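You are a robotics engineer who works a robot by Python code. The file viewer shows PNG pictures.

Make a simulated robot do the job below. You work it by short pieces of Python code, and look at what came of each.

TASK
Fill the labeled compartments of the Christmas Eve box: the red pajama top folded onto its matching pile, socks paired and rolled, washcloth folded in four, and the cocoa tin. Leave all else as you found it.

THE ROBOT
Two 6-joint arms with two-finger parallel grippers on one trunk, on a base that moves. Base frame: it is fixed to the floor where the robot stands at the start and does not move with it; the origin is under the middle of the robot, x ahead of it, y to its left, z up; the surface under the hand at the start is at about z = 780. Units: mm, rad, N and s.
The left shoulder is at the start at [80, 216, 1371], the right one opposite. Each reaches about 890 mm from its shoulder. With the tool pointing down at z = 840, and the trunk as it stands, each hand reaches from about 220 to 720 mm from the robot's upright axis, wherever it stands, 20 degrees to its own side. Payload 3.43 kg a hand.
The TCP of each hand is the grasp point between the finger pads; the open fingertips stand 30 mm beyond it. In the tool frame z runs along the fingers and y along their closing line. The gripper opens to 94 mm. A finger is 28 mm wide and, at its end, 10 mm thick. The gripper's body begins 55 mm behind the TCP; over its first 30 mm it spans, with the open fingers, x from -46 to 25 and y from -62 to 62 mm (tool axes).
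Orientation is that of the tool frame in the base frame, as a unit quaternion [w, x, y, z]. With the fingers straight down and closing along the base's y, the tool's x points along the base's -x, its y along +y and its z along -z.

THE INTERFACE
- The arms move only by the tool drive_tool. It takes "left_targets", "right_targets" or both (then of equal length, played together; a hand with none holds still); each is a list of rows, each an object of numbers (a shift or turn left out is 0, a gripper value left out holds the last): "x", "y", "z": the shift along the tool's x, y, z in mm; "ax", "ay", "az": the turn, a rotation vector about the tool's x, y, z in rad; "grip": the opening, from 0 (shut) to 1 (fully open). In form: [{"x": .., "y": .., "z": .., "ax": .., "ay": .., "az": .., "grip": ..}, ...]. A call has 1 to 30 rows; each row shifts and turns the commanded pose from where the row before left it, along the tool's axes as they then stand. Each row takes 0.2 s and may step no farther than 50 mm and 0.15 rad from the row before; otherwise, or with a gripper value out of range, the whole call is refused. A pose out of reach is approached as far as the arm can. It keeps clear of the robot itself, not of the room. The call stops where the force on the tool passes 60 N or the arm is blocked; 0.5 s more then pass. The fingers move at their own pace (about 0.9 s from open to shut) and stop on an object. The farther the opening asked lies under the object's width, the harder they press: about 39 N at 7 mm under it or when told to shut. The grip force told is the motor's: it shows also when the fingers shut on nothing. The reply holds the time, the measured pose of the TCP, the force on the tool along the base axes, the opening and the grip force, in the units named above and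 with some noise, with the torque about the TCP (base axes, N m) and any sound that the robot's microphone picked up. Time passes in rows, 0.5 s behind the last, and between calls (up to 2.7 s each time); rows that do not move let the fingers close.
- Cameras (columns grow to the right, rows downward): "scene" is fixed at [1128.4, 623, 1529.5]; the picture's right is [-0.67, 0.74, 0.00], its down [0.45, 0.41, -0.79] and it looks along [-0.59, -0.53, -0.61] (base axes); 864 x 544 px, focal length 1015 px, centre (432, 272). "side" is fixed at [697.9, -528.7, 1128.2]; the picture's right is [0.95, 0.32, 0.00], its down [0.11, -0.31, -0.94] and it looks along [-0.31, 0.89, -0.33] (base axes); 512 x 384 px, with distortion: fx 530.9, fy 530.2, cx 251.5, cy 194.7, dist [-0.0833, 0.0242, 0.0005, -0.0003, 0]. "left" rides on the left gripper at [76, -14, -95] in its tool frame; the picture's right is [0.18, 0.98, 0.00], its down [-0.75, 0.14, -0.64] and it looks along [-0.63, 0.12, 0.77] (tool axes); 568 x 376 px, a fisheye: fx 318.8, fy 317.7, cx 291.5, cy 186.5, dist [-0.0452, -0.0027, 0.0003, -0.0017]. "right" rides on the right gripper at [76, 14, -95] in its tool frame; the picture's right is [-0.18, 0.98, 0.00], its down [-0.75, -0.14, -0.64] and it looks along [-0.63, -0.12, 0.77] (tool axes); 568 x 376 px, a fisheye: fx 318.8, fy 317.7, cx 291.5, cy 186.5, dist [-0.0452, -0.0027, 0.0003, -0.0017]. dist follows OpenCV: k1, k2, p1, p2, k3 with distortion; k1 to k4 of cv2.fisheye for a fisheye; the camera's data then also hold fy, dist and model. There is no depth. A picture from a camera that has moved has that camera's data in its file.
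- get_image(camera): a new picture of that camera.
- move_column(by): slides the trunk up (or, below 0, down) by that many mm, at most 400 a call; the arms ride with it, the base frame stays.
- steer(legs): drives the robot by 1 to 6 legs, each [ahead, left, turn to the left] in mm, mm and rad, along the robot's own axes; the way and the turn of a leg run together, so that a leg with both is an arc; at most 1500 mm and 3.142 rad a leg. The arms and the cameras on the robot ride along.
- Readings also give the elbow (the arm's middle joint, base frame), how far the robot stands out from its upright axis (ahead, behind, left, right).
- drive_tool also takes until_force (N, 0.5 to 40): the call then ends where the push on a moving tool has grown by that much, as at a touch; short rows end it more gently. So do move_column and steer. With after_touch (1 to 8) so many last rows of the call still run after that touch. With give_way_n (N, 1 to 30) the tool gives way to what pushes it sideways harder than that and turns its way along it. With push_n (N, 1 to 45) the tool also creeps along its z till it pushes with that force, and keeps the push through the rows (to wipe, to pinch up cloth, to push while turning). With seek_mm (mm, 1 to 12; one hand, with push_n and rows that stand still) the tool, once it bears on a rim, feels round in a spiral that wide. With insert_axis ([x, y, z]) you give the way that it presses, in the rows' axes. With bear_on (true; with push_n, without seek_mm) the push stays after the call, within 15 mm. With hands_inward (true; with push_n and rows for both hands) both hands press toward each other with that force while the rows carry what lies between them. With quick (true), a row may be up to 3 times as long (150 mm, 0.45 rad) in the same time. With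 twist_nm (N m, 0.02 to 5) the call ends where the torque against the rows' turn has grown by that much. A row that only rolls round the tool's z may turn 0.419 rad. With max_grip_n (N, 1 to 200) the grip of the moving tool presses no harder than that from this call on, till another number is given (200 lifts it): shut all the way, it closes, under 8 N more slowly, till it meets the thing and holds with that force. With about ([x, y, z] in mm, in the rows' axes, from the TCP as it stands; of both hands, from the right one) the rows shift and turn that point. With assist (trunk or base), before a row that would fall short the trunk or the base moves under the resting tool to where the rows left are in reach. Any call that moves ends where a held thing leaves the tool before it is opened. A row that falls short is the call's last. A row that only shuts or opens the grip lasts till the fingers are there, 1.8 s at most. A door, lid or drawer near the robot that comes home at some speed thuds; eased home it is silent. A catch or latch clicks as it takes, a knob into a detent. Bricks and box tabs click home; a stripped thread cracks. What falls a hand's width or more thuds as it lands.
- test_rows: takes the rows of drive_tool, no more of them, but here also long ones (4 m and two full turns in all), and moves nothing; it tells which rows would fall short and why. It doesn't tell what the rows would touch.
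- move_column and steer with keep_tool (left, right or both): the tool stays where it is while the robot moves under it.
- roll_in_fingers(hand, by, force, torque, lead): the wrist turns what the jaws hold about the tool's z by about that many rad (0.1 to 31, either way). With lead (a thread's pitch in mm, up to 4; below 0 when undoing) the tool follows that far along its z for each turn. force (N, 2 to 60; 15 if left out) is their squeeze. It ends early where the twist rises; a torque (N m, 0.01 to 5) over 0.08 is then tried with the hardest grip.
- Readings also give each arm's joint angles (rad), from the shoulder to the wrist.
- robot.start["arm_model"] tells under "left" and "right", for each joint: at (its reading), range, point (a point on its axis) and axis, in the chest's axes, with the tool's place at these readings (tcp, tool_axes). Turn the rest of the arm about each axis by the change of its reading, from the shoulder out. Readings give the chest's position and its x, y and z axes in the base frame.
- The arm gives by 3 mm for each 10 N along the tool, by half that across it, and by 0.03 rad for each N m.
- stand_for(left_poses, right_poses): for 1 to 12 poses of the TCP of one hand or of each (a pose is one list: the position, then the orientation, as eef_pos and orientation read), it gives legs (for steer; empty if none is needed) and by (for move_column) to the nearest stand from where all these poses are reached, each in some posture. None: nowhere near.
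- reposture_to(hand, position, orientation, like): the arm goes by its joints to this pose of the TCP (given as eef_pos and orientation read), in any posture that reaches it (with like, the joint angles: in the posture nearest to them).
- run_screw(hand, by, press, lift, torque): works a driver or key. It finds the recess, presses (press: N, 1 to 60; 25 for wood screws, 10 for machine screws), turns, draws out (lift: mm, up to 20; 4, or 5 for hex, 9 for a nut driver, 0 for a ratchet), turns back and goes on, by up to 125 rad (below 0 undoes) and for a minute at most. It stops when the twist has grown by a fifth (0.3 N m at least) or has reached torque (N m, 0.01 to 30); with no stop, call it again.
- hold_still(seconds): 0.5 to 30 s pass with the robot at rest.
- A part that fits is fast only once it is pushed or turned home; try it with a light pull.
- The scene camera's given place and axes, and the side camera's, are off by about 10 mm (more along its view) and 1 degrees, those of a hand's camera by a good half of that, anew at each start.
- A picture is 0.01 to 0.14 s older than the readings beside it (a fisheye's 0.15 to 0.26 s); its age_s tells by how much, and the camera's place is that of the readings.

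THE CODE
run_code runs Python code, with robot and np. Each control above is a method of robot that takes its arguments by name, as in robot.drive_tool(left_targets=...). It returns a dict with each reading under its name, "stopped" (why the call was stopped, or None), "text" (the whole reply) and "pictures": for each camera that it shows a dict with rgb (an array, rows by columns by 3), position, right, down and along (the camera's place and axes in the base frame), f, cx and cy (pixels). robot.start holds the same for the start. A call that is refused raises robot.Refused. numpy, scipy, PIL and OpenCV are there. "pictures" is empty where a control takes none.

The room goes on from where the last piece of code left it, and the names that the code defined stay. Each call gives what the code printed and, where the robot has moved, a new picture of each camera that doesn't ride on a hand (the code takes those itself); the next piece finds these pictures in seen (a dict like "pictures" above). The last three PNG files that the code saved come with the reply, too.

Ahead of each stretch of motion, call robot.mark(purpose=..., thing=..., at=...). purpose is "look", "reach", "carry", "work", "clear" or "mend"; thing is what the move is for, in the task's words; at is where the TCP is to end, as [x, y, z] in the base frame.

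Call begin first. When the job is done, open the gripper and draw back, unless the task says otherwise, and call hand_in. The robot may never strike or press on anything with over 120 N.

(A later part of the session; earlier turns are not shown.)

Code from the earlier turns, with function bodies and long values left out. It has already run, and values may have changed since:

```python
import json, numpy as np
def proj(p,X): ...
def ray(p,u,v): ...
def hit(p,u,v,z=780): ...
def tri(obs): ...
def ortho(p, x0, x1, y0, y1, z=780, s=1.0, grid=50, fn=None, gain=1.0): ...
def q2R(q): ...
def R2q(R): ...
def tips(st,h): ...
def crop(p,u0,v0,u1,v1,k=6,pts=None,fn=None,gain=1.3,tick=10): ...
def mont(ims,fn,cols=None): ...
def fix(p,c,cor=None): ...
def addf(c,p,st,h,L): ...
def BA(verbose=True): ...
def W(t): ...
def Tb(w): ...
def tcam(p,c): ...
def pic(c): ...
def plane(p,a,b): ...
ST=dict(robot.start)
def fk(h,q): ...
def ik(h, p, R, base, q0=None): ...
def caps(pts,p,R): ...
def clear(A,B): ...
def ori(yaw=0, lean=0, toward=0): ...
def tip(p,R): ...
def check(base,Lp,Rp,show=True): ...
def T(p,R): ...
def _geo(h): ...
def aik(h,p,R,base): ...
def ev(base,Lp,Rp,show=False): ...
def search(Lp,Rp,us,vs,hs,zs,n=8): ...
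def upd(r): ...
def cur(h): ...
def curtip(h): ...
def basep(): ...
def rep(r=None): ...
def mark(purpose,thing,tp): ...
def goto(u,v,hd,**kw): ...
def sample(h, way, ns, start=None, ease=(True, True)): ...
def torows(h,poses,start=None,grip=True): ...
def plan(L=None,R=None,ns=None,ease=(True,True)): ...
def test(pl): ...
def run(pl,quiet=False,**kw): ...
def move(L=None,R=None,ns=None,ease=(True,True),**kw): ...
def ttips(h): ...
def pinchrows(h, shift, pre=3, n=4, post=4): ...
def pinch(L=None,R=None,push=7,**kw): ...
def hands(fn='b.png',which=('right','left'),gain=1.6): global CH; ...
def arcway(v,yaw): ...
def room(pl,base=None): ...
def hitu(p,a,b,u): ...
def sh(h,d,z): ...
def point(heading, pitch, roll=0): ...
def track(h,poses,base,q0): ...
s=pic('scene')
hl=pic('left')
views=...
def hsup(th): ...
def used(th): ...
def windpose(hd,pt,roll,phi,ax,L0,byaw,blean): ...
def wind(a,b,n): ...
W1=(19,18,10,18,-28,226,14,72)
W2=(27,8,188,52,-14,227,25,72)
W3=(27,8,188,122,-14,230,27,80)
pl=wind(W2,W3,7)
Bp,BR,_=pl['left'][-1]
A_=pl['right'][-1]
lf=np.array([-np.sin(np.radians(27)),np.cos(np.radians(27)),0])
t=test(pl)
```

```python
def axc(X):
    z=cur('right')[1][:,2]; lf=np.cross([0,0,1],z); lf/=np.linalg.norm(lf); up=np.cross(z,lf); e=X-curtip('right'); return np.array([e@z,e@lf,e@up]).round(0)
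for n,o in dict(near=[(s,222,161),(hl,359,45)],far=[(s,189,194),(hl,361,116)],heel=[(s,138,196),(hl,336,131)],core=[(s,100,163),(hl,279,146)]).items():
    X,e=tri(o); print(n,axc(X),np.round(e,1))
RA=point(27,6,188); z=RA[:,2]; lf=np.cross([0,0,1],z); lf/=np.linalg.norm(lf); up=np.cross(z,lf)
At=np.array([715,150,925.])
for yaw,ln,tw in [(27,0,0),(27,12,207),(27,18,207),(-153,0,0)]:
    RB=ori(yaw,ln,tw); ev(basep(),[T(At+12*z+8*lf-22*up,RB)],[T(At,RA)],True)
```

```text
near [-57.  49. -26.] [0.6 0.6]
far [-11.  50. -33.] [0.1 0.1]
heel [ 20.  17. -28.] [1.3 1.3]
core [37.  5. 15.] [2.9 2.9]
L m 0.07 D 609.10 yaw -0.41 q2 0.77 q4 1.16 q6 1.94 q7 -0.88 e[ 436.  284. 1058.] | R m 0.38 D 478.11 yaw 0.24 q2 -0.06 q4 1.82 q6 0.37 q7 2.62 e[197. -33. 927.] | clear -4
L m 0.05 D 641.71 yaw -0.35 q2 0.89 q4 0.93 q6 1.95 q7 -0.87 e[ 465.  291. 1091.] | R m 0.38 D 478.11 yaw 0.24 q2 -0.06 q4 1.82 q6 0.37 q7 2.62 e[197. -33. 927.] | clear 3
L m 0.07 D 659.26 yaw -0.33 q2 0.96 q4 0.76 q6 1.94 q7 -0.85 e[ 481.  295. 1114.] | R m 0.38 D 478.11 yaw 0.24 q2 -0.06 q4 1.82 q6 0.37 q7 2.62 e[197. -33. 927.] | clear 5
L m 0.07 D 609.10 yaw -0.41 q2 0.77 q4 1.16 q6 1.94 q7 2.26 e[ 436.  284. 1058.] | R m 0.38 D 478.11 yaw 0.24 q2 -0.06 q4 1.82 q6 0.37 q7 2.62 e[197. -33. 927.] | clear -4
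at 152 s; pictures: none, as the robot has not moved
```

```python
RA=point(27,6,186); z=RA[:,2]; lf=np.cross([0,0,1],z); lf/=np.linalg.norm(lf); up=np.cross(z,lf)
At=np.array([712,150,922.]); A0=curtip('right')
RB=ori(27,8,207)
Lw=[((668,235,1040),ori(27,58,-63),80),((700,190,975),ori(27,22,-75),94),(At+2*z+14*lf+30*up,RB,94),(At+2*z+12*lf-20*up,RB,94)]
Rw=[(A0+(At-A0)*.55,point(27,7,187)),(At+[0,0,4],RA),(At,RA),(At,RA)]
pl=plan(L=Lw,R=Rw,ns=[4,5,4,4]); t=test(pl); room(pl)
b=basep(); bb=(b[0],b[1],np.radians(b[2]),b[3])
print([round(clear(caps(aik('left',l[0],l[1],bb)['pts'],l[0],l[1])[:-1],caps(aik('right',r[0],r[1],bb)['pts'],r[0],r[1])[:-1])) for l,r in zip(pl['left'],pl['right'])])
print([((l[0]+30*l[1][:,2]-r[0]-30*r[1][:,2])@np.array([z,lf,up]).T).round(0).tolist() for l,r in zip(pl['left'],pl['right'])])
```

```text
rows 17 model [-0.1  -7.45]
left hand would fall short: row 9, 10, 11, 12, 13 (row 9: joint 5 at its end (1 is at the shoulder); short by 6.0 mm and 0.052 rad; the last pose is in reach with the trunk moved by 150.0 mm; with assist the robot looks for a place from which the rows are in reach)
room {}
[135, 143, 152, 157, 156, 148, 129, 109, 91, 79, 69, 60, 53, 43, 32, 23, 19]
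[[-22.0, 100.0, 28.0], [-18.0, 103.0, 40.0], [-14.0, 105.0, 52.0], [-11.0, 104.0, 60.0], [-8.0, 97.0, 62.0], [-5.0, 84.0, 62.0], [-2.0, 68.0, 59.0], [1.0, 52.0, 55.0], [2.0, 41.0, 50.0], [3.0, 33.0, 44.0], [2.0, 24.0, 41.0], [2.0, 18.0, 36.0], [2.0, 14.0, 30.0], [2.0, 13.0, 18.0], [2.0, 12.0, 2.0], [2.0, 12.0, -12.0], [2.0, 12.0, -20.0]]
at 152 s; pictures: scene, side
```

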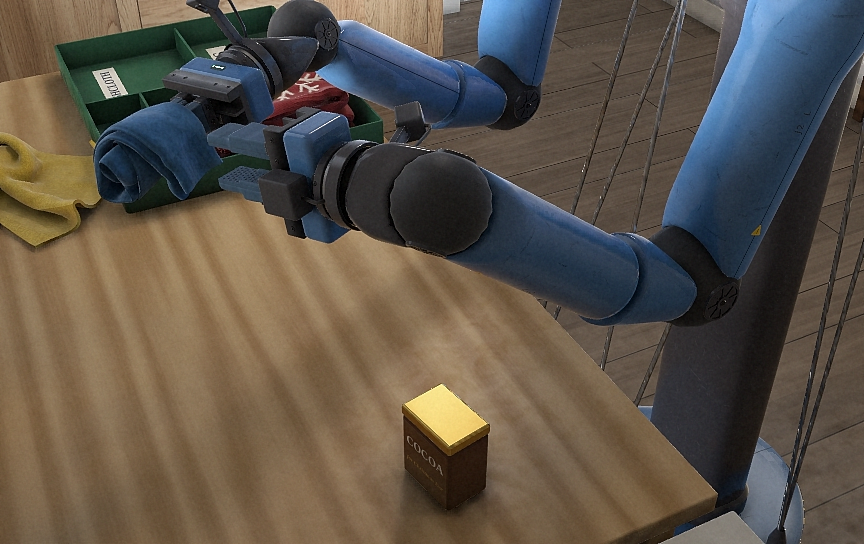

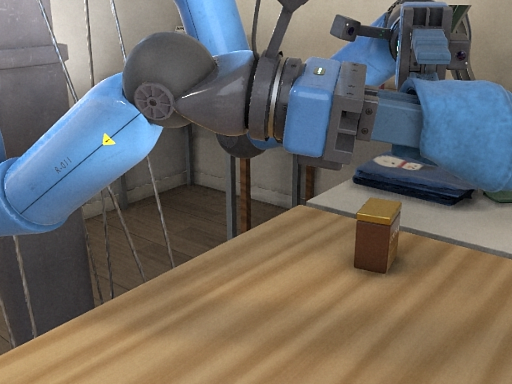

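```python
RA=point(30,6,186); z=RA[:,2]; lf=np.cross([0,0,1],z); lf/=np.linalg.norm(lf); up=np.cross(z,lf)
At=np.array([712,150,874.])
RB=ori(30,8,210)
Lw=[((668,235,1012),ori(28,58,-62),80),((698,190,930),ori(30,22,-72),94),(At+2*z+14*lf+32*up,RB,94),(At+2*z+12*lf-20*up,RB,94)]
Rw=[(A0+(At-A0)*.55,point(29,7,187)),(At+[0,0,4],RA),(At,RA),(At,RA)]
pl=plan(L=Lw,R=Rw,ns=[5,5,4,4]); t=test(pl); room(pl)
print([round(clear(caps(aik('left',l[0],l[1],bb)['pts'],l[0],l[1])[:-1],caps(aik('right',r[0],r[1],bb)['pts'],r[0],r[1])[:-1])) for l,r in zip(pl['left'],pl['right'])])
if 'every row' in t:
    mark('reach','socks',pl['left'][-1][0])
    run(pl); print(ST['right_joint angles']); views(); crop(s,100,200,330,400,k=5,tick=20,gain=2,fn='a.png')
```

```text
rows 18 model [ 0.01 -7.45]
every row is in reach
room {}
[134, 141, 148, 155, 159, 157, 151, 131, 111, 94, 81, 71, 62, 55, 45, 32, 23, 19]
["left joints allow a turn about the tool's z of: [3.84, -1.92]", "right joints allow a turn about the tool's z of: [0.873, -5.061]"]
left tip [706.4 160.5 854.1] z [-0.12 -0.07 -0.99] y [-0.5   0.87 -0.  ] open 94.0 gf 0.1 F [-1.1 -0.8  1.5]
right tip [712.7 150.8 874.3] z [ 0.87  0.49 -0.11] y [ 0.48 -0.87 -0.1 ] open 6.8 gf 22.0 F [ 2.  -6.   3.9]
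base [1.0060e+02 1.7830e+02 4.0000e-01 1.2907e+03] t 156.4
[-0.201, -0.059, 0.0, 1.66, 1.152, -0.333, 2.082]
at 156 s; pictures: scene, side, b.png, a.png
```

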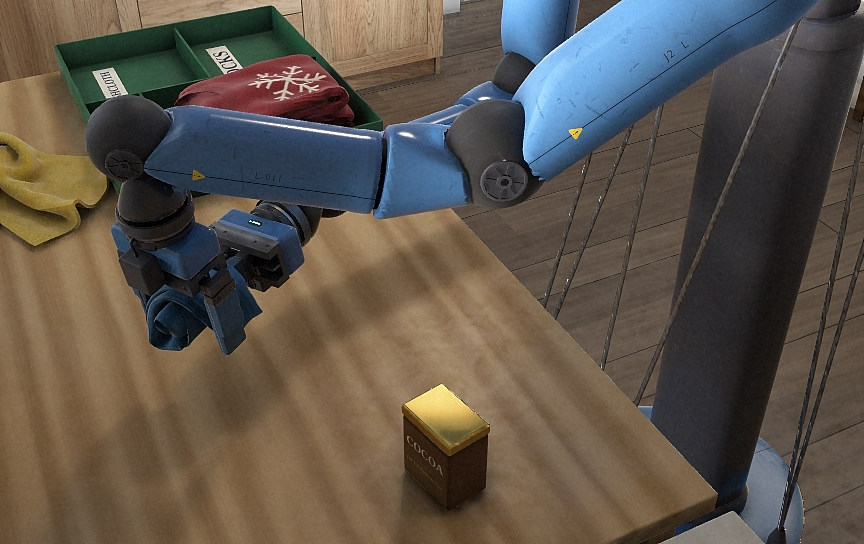

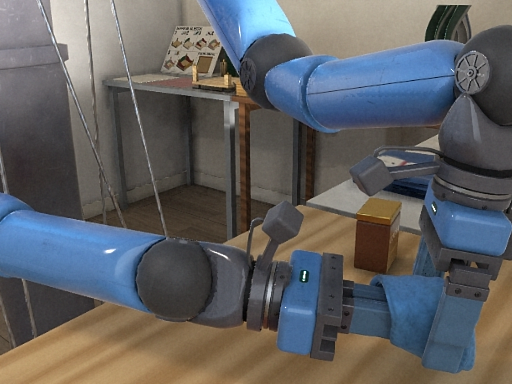

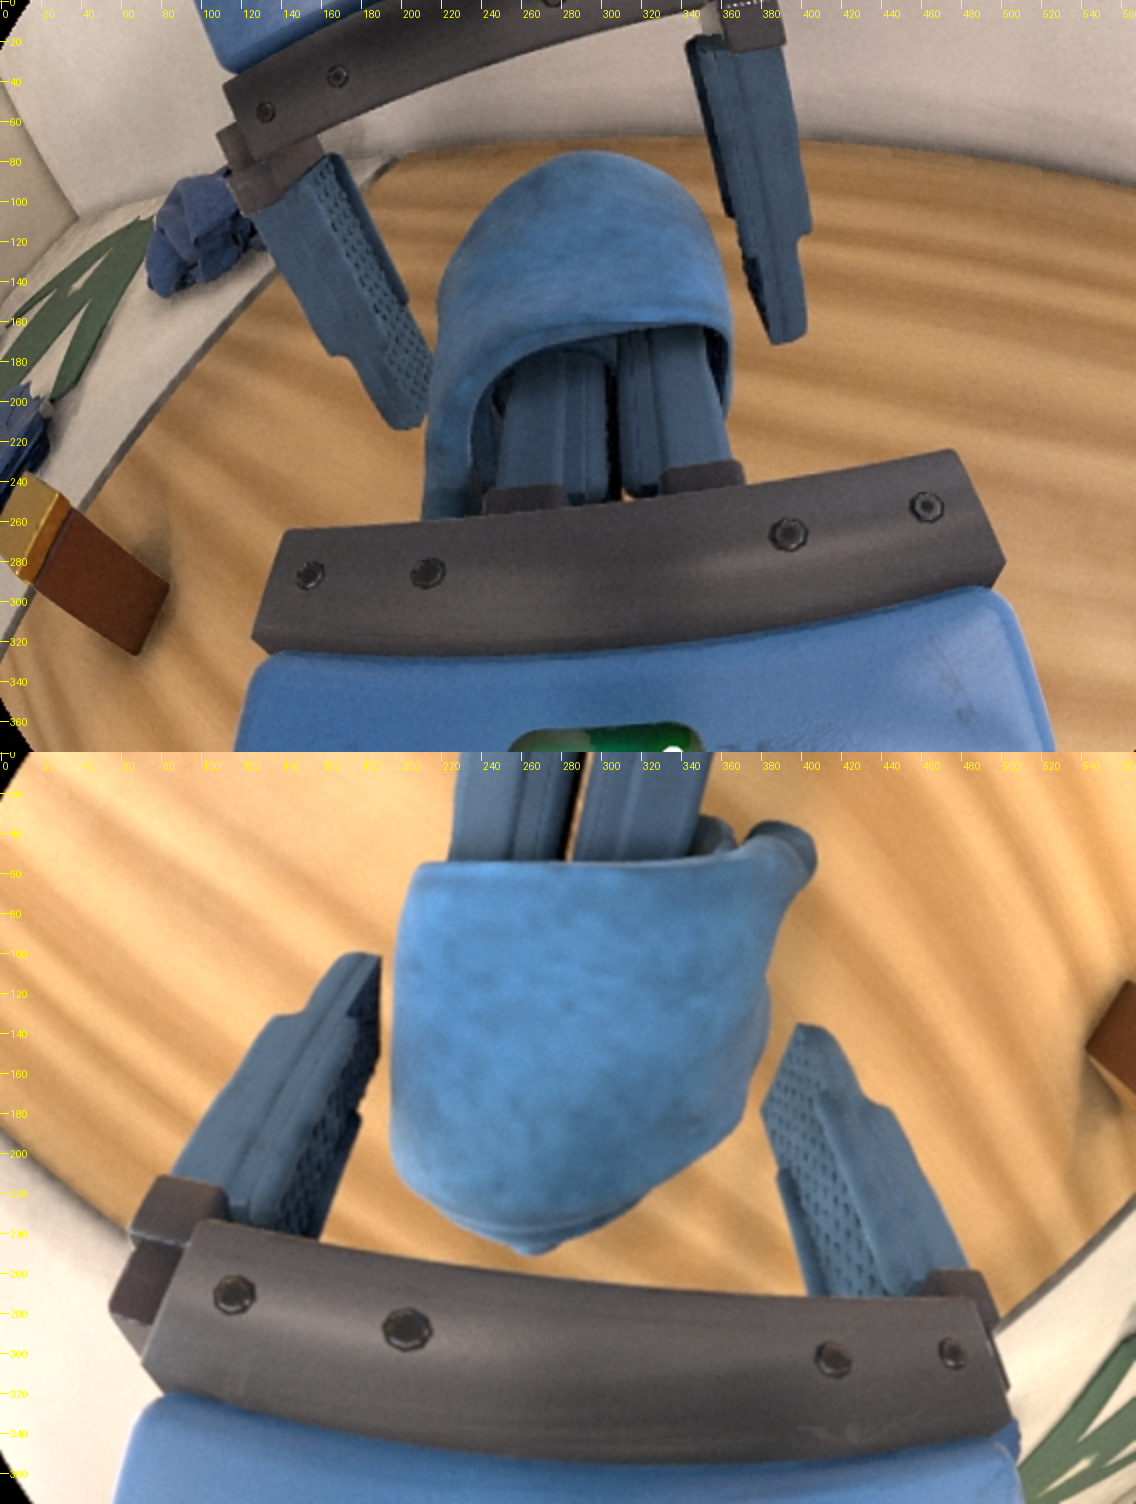

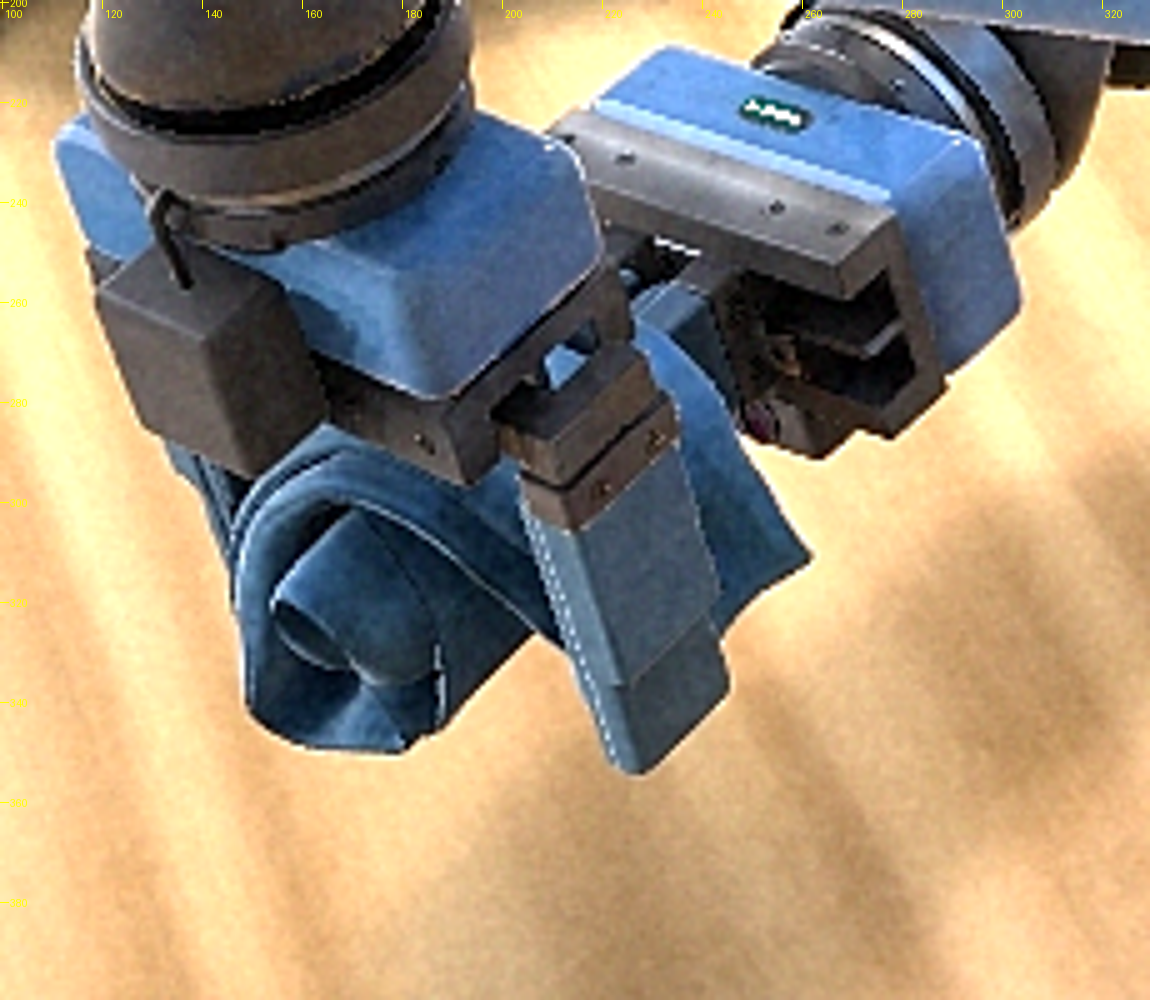

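```python
Bt=At+0*z+3*lf-20*up
Lw=[(Bt,RB,54),(Bt,RB,54),(Bt,RB,54),(Bt-1*lf,RB,32),(Bt-1*lf,RB,32)]
Rw=[(At,RA,11),(At,RA,11),(At-18*z,RA,11),(At-18*z,RA,11),(At-18*z,RA,11)]
pl=plan(L=Lw,R=Rw,ns=[4,2,4,3,2])
pl['right']=[(p,R,11/94) for p,R,g in pl['right']]
t=test(pl)
if 'every row' in t:
    mark('work','socks',pl['left'][-1][0])
    run(pl); views(); crop(s,100,200,330,400,k=5,tick=20,gain=2,fn='a.png')
```

```text
rows 15 model [  0.14 -11.25]
every row is in reach
["left joints allow a turn about the tool's z of: [3.84, -1.92]", "right joints allow a turn about the tool's z of: [0.873, -5.061]"]
left tip [709.8 151.4 854.2] z [-0.12 -0.07 -0.99] y [-0.5   0.87 -0.  ] open 30.2 gf 3.1 F [ 1.5  1.2 -1.3]
right tip [696.6 140.3 875.6] z [ 0.86  0.5  -0.1 ] y [ 0.49 -0.87 -0.11] open 10.2 gf 0.0 F [-0.5 -7.5  2.1]
base [1.0060e+02 1.7830e+02 4.0000e-01 1.2907e+03] t 160.6
at 161 s; pictures: scene, side, b.png, a.png
```

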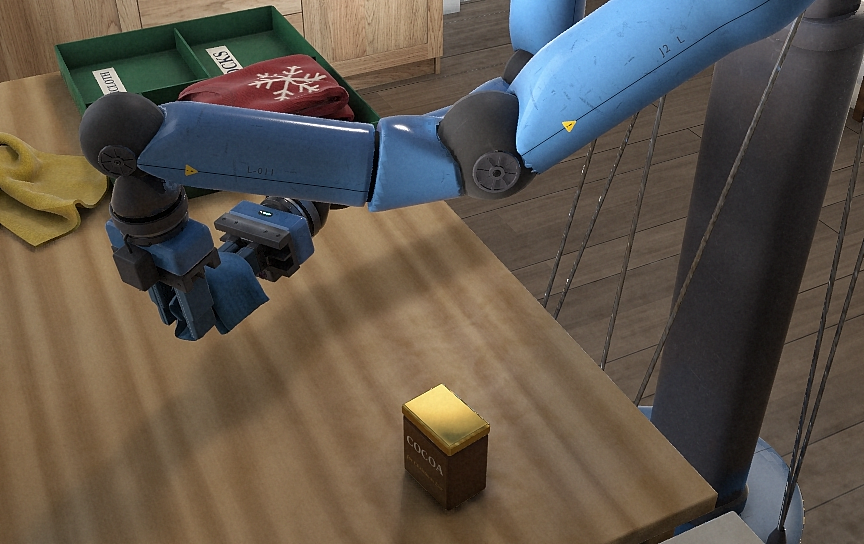

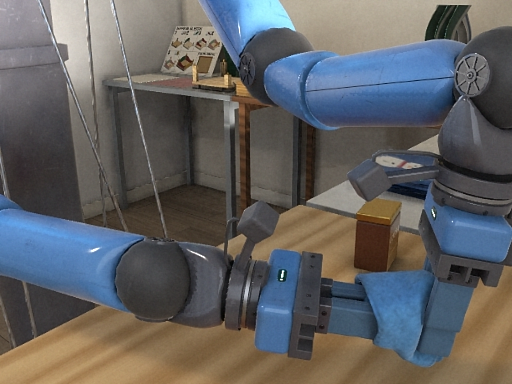

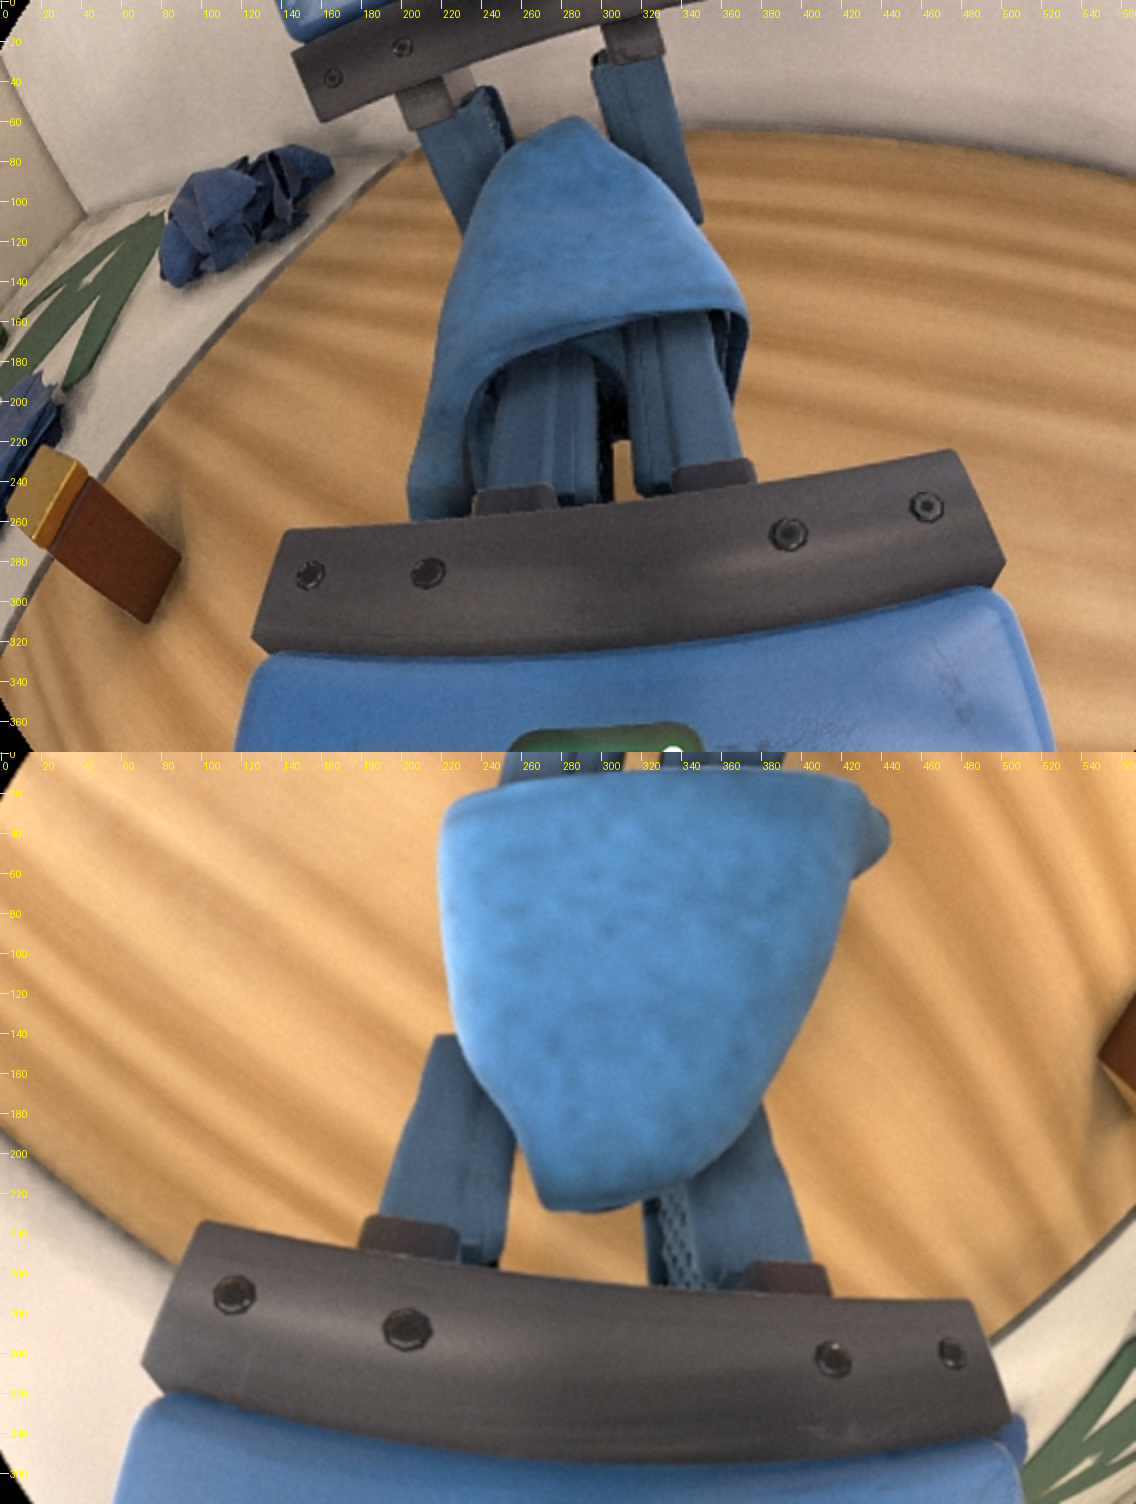

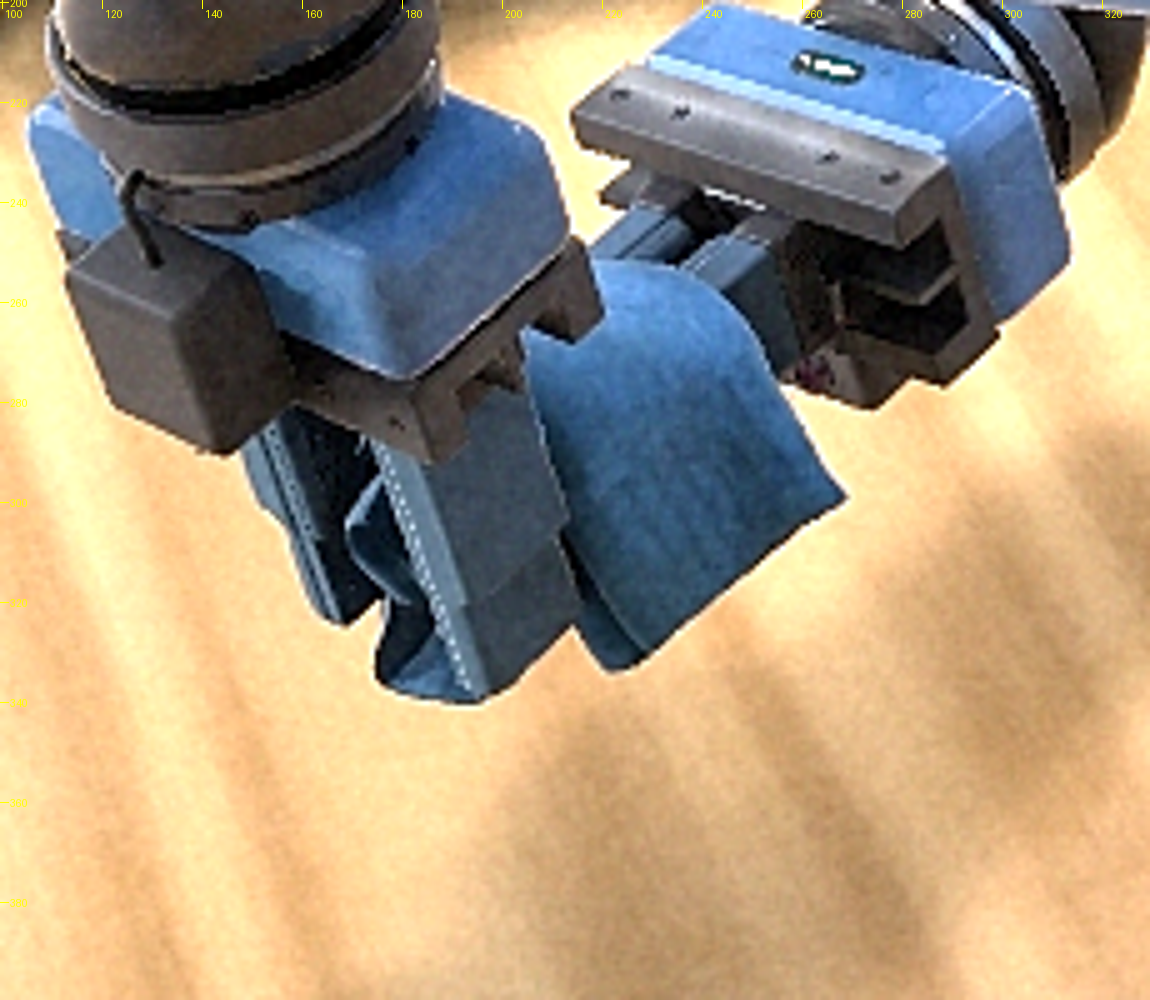

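```python
Bt=curtip('left'); A1=curtip('right')
Lw=[(Bt,RB,19),(Bt,RB,19),(Bt,RB,19)]
Rw=[(A1,RA,11),(A1,RA,11),(A1-22*z,RA,11)]
pl=plan(L=Lw,R=Rw,ns=[2,2,6]); run(pl); views(); crop(s,100,200,330,400,k=5,tick=20,gain=2,fn='a.png')
```

```text
["left joints allow a turn about the tool's z of: [3.84, -1.92]", "right joints allow a turn about the tool's z of: [0.873, -5.061]"]
left tip [708.9 150.6 854.2] z [-0.12 -0.07 -0.99] y [-0.5   0.87 -0.  ] open 17.6 gf 0.2 F [-0.4 -0.8 -0.3]
right tip [678.  130.4 878.6] z [ 0.86  0.5  -0.11] y [ 0.49 -0.87 -0.1 ] open 10.8 gf 0.1 F [ 1.5 -7.5  2.4]
base [1.0060e+02 1.7830e+02 4.0000e-01 1.2907e+03] t 162.9
at 163 s; pictures: scene, side, b.png, a.png
```

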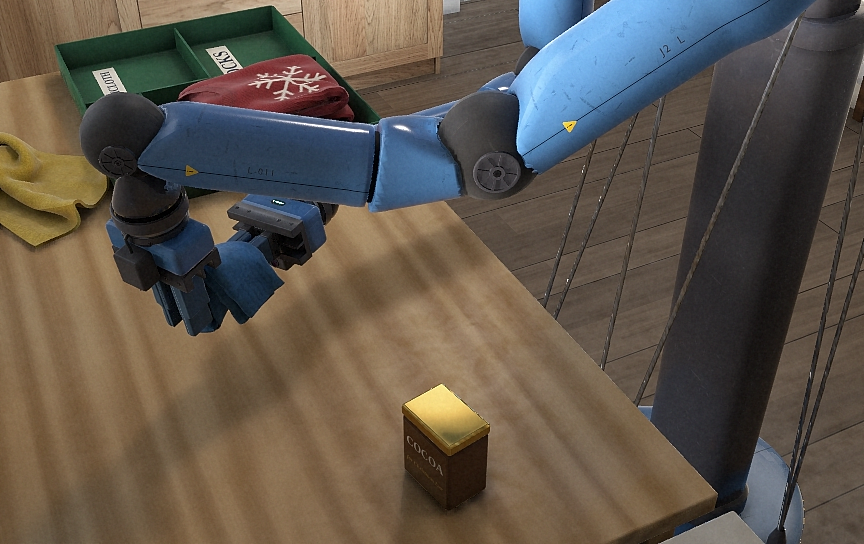

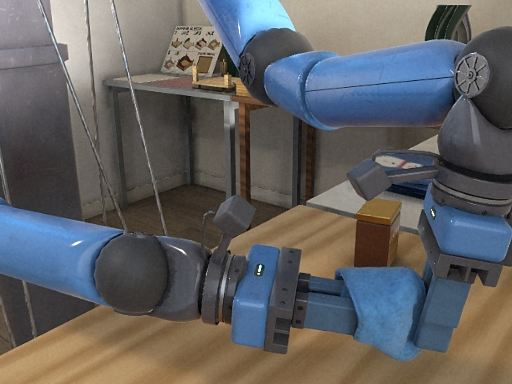

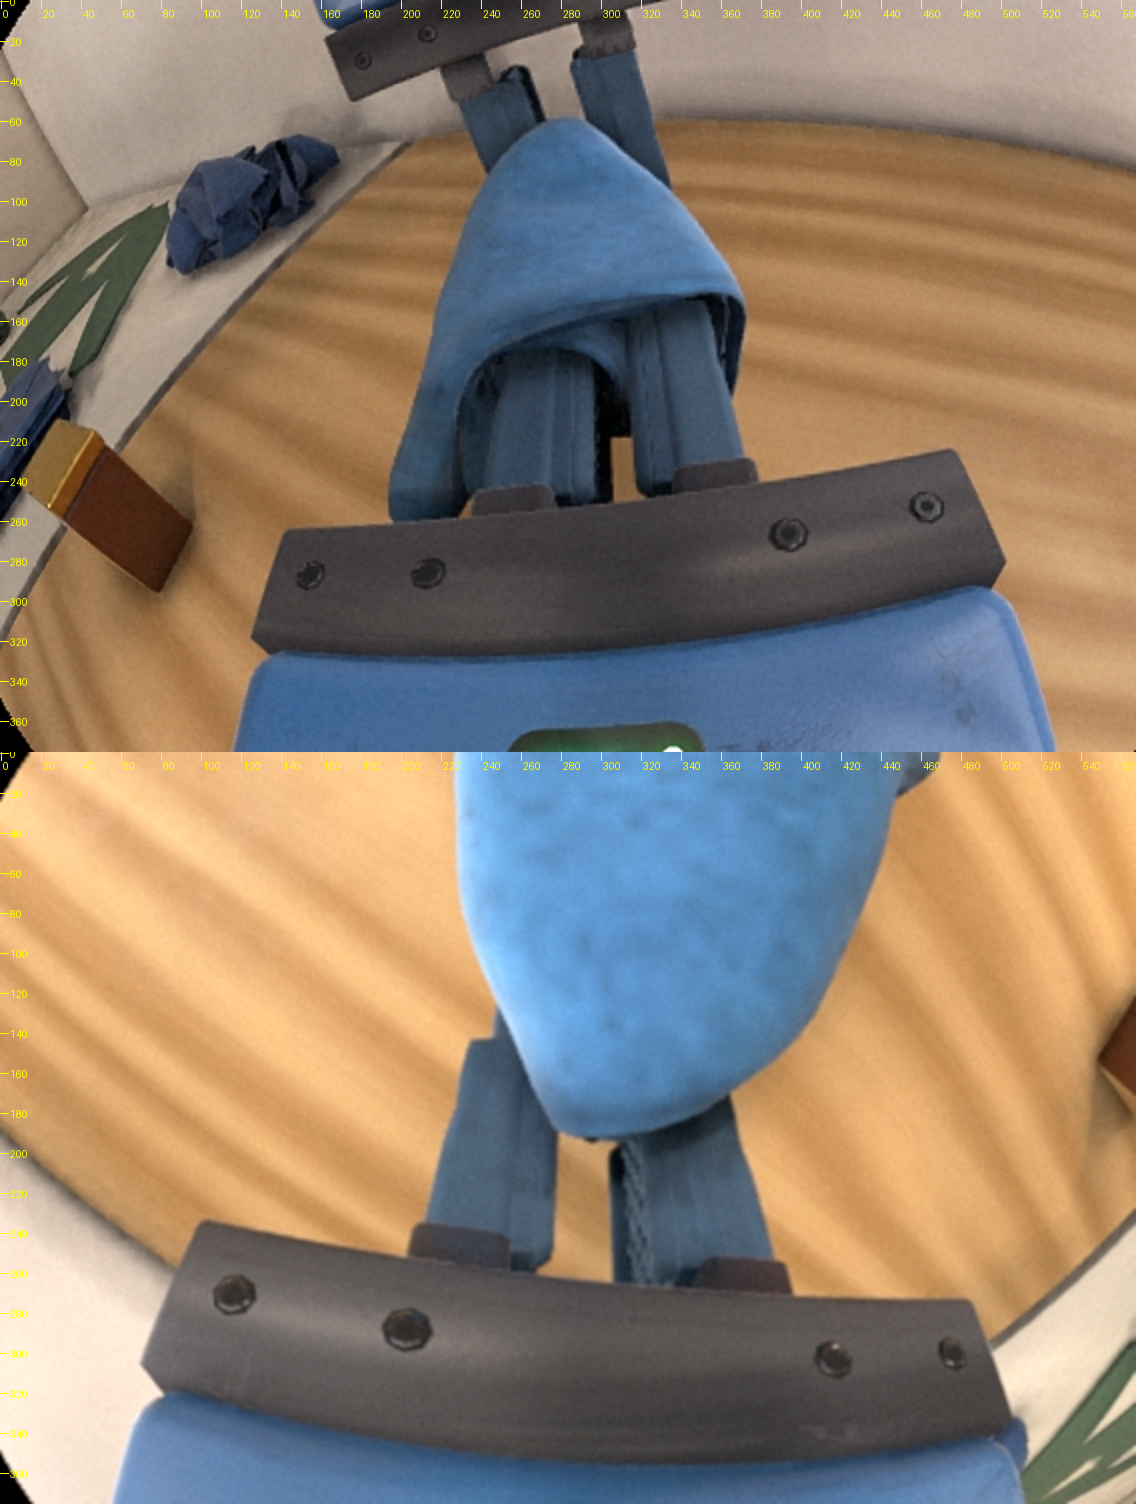

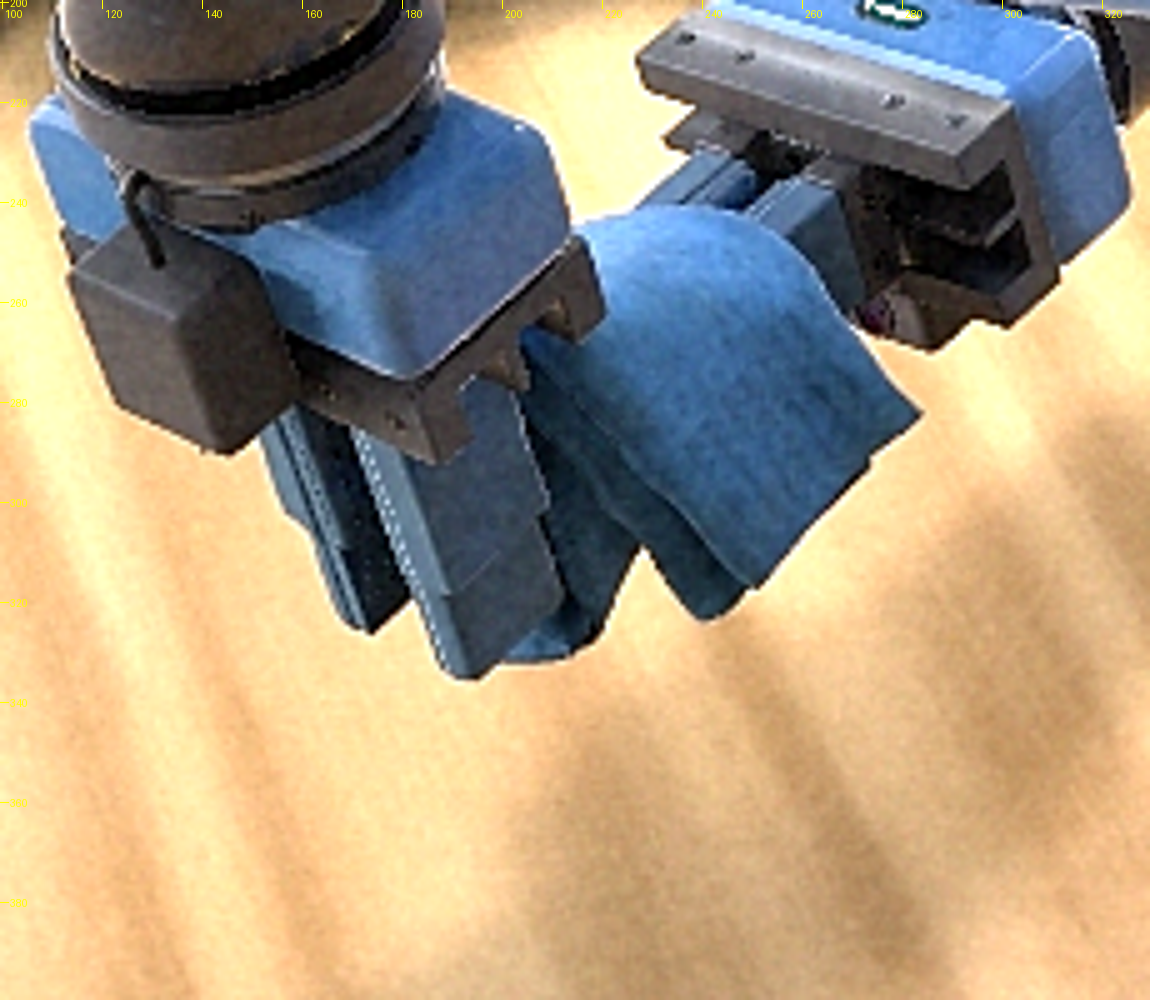

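```python
A1=curtip('right'); Bt0=curtip('left')
Bt=A1+13*z+1*lf-22*up
Lw=[(Bt0,RB,62),(Bt,RB,62),(Bt,RB,0),(Bt,RB,0)]
pl=plan(L=Lw,ns=[3,3,4,4]); t=test(pl)
if 'every row' in t:
    mark('mend','socks',pl['left'][-1][0])
    run(pl,max_grip_n=16); views(); crop(s,100,200,330,400,k=5,tick=20,gain=2,fn='a.png')
```

```text
rows 14 model [0.11 0.77]
every row is in reach
["left joints allow a turn about the tool's z of: [3.84, -1.92]"]
left tip [688.3 140.6 855.2] z [-0.12 -0.06 -0.99] y [-0.5   0.87  0.01] open 17.2 gf 13.6 F [4.5 8.5 0.3]
right tip [676.3 126.2 878.1] z [ 0.86  0.49 -0.11] y [ 0.48 -0.87 -0.1 ] open 9.6 gf 0.1 F [ -2.2 -15.6   4. ]
base [1.0060e+02 1.7830e+02 4.0000e-01 1.2907e+03] t 169.3
at 170 s; pictures: scene, side, b.png, a.png
```

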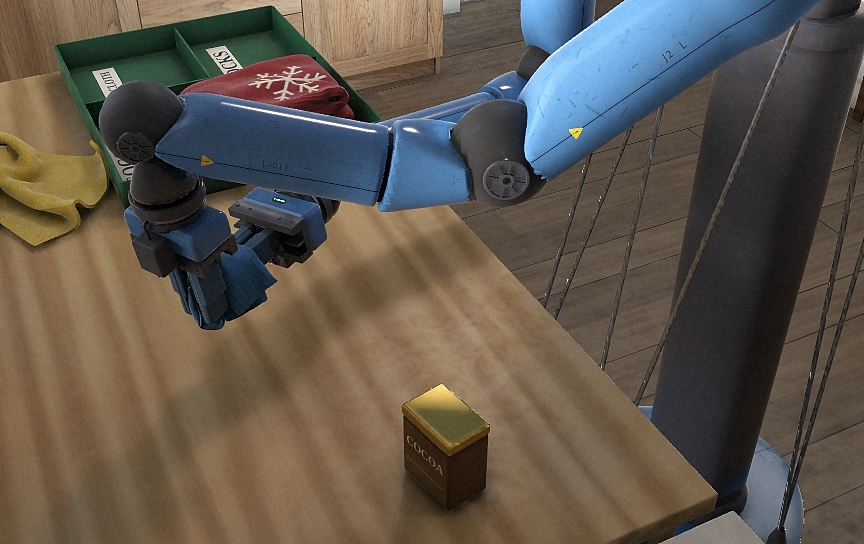

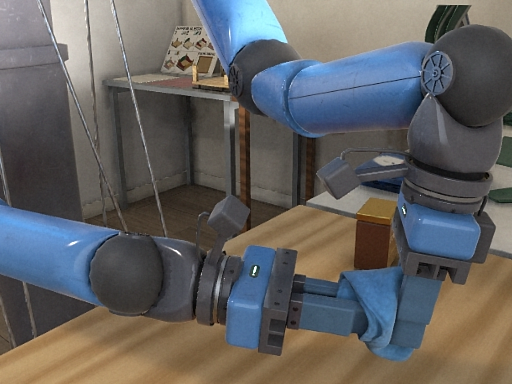

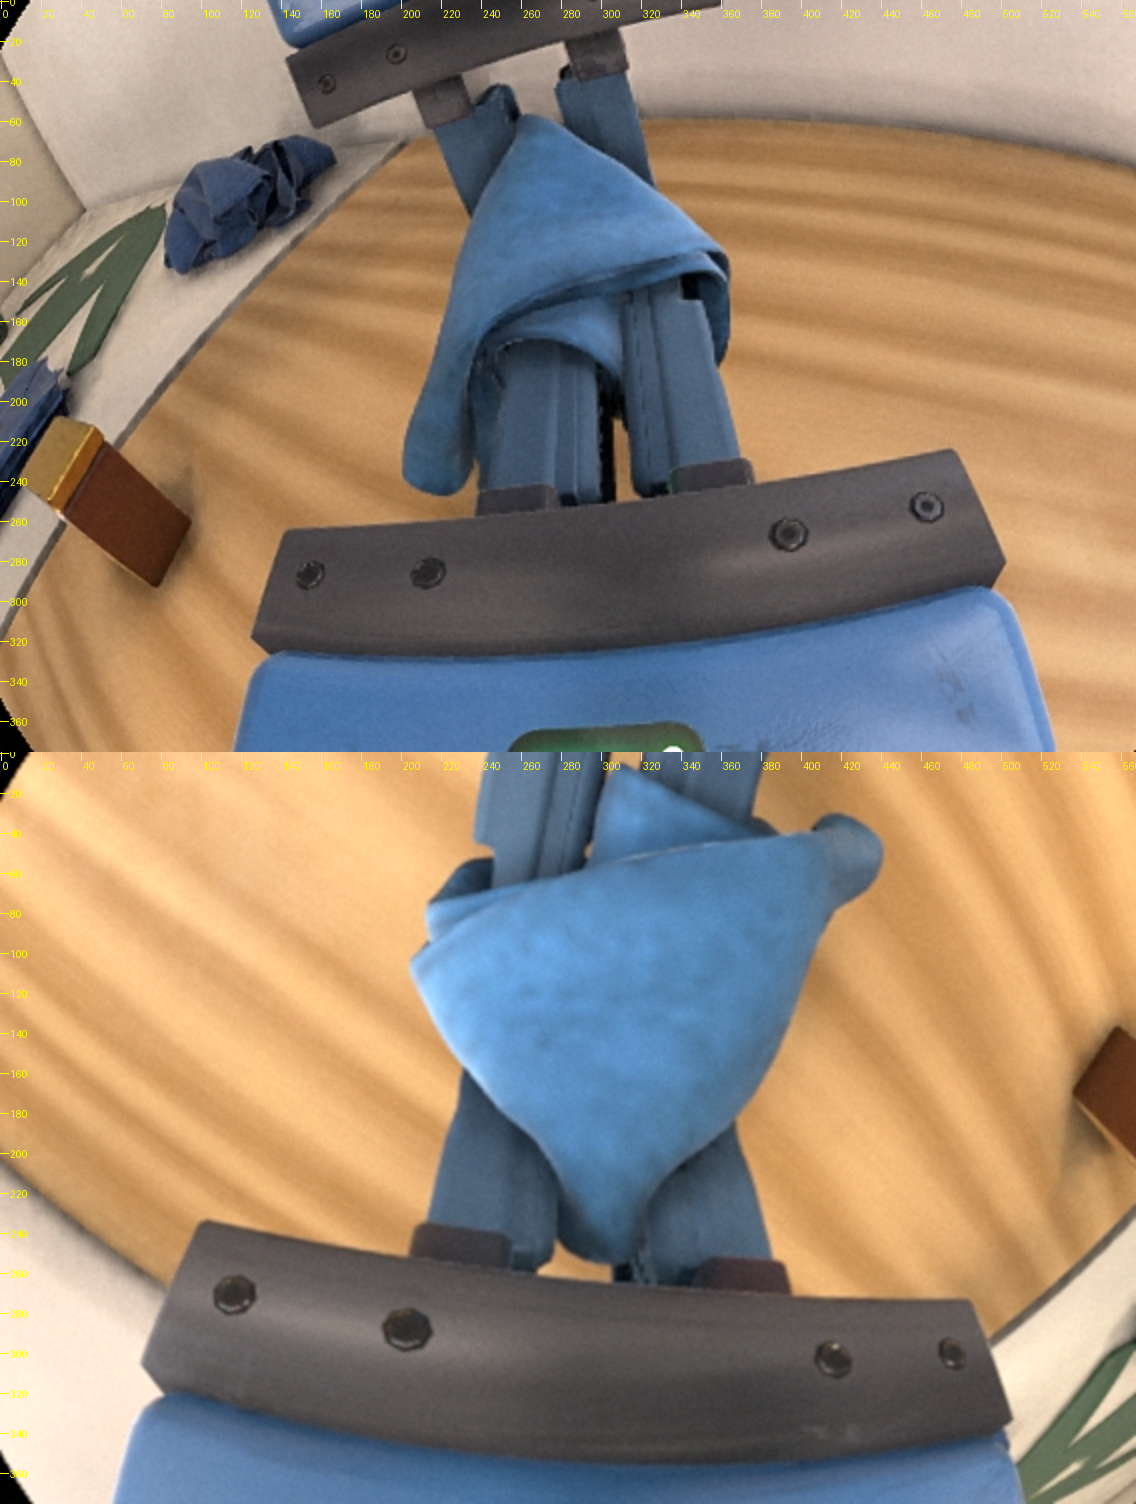

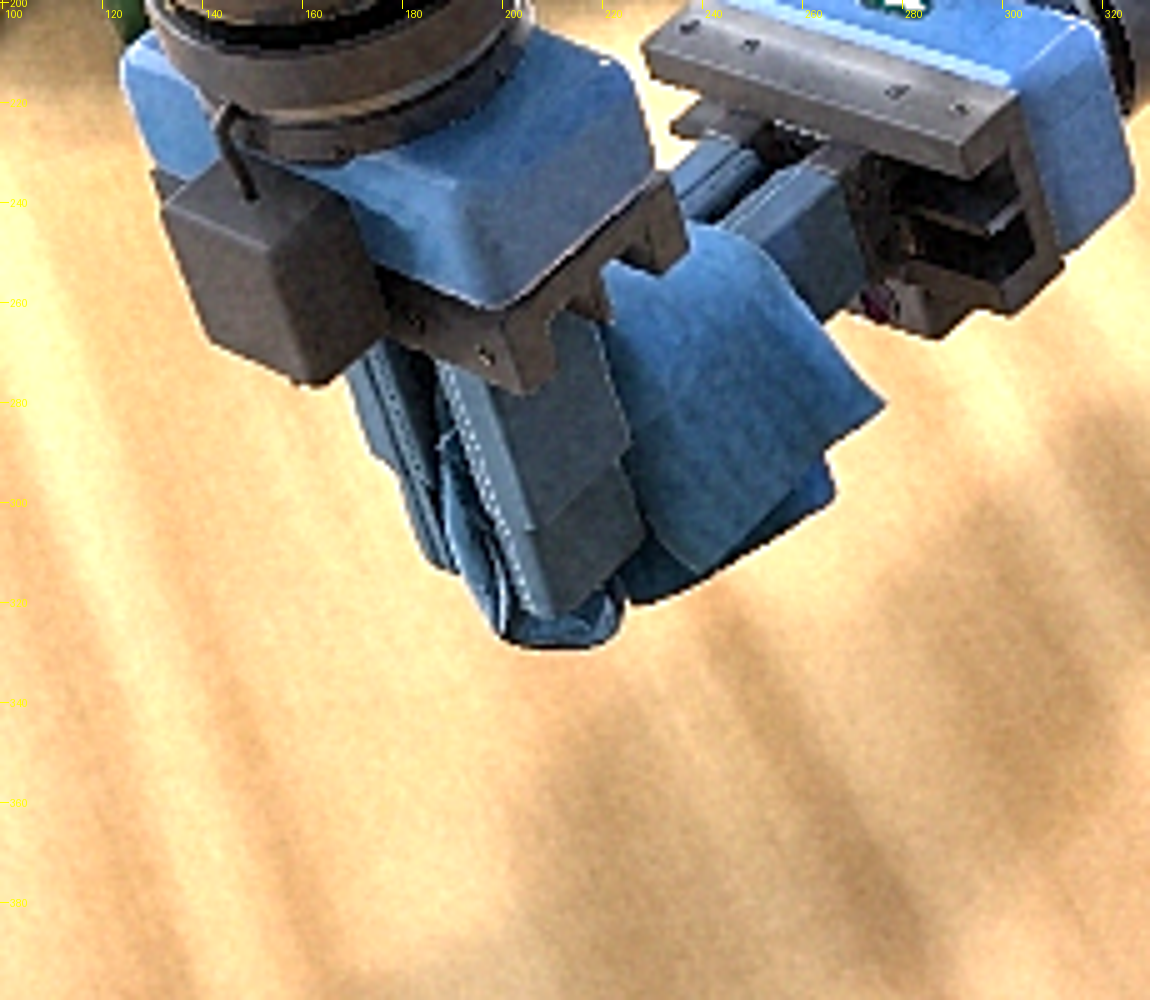

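```python
A1=curtip('right')
pl=plan(R=[(A1-6*z,RA,11),(A1-24*z,RA,11)],ns=[4,4]); mark('clear','socks',pl['right'][-1][0])
run(pl); views(); crop(s,100,180,330,380,k=5,tick=20,gain=2,fn='a.png')
```

```text
["right joints allow a turn about the tool's z of: [1.047, -4.887]"]
left tip [686.3 136.6 855.9] z [-0.13 -0.07 -0.99] y [-0.5   0.86  0.01] open 14.9 gf 13.5 F [ 0.9 -0.4  0. ]
right tip [657.2 117.7 880.8] z [ 0.86  0.5  -0.11] y [ 0.49 -0.87 -0.1 ] open 10.8 gf 0.1 F [ 2.4 -5.4  3.6]
base [1.0060e+02 1.7830e+02 4.0000e-01 1.2907e+03] t 171.6
at 173 s; pictures: scene, side, b.png, a.png
```

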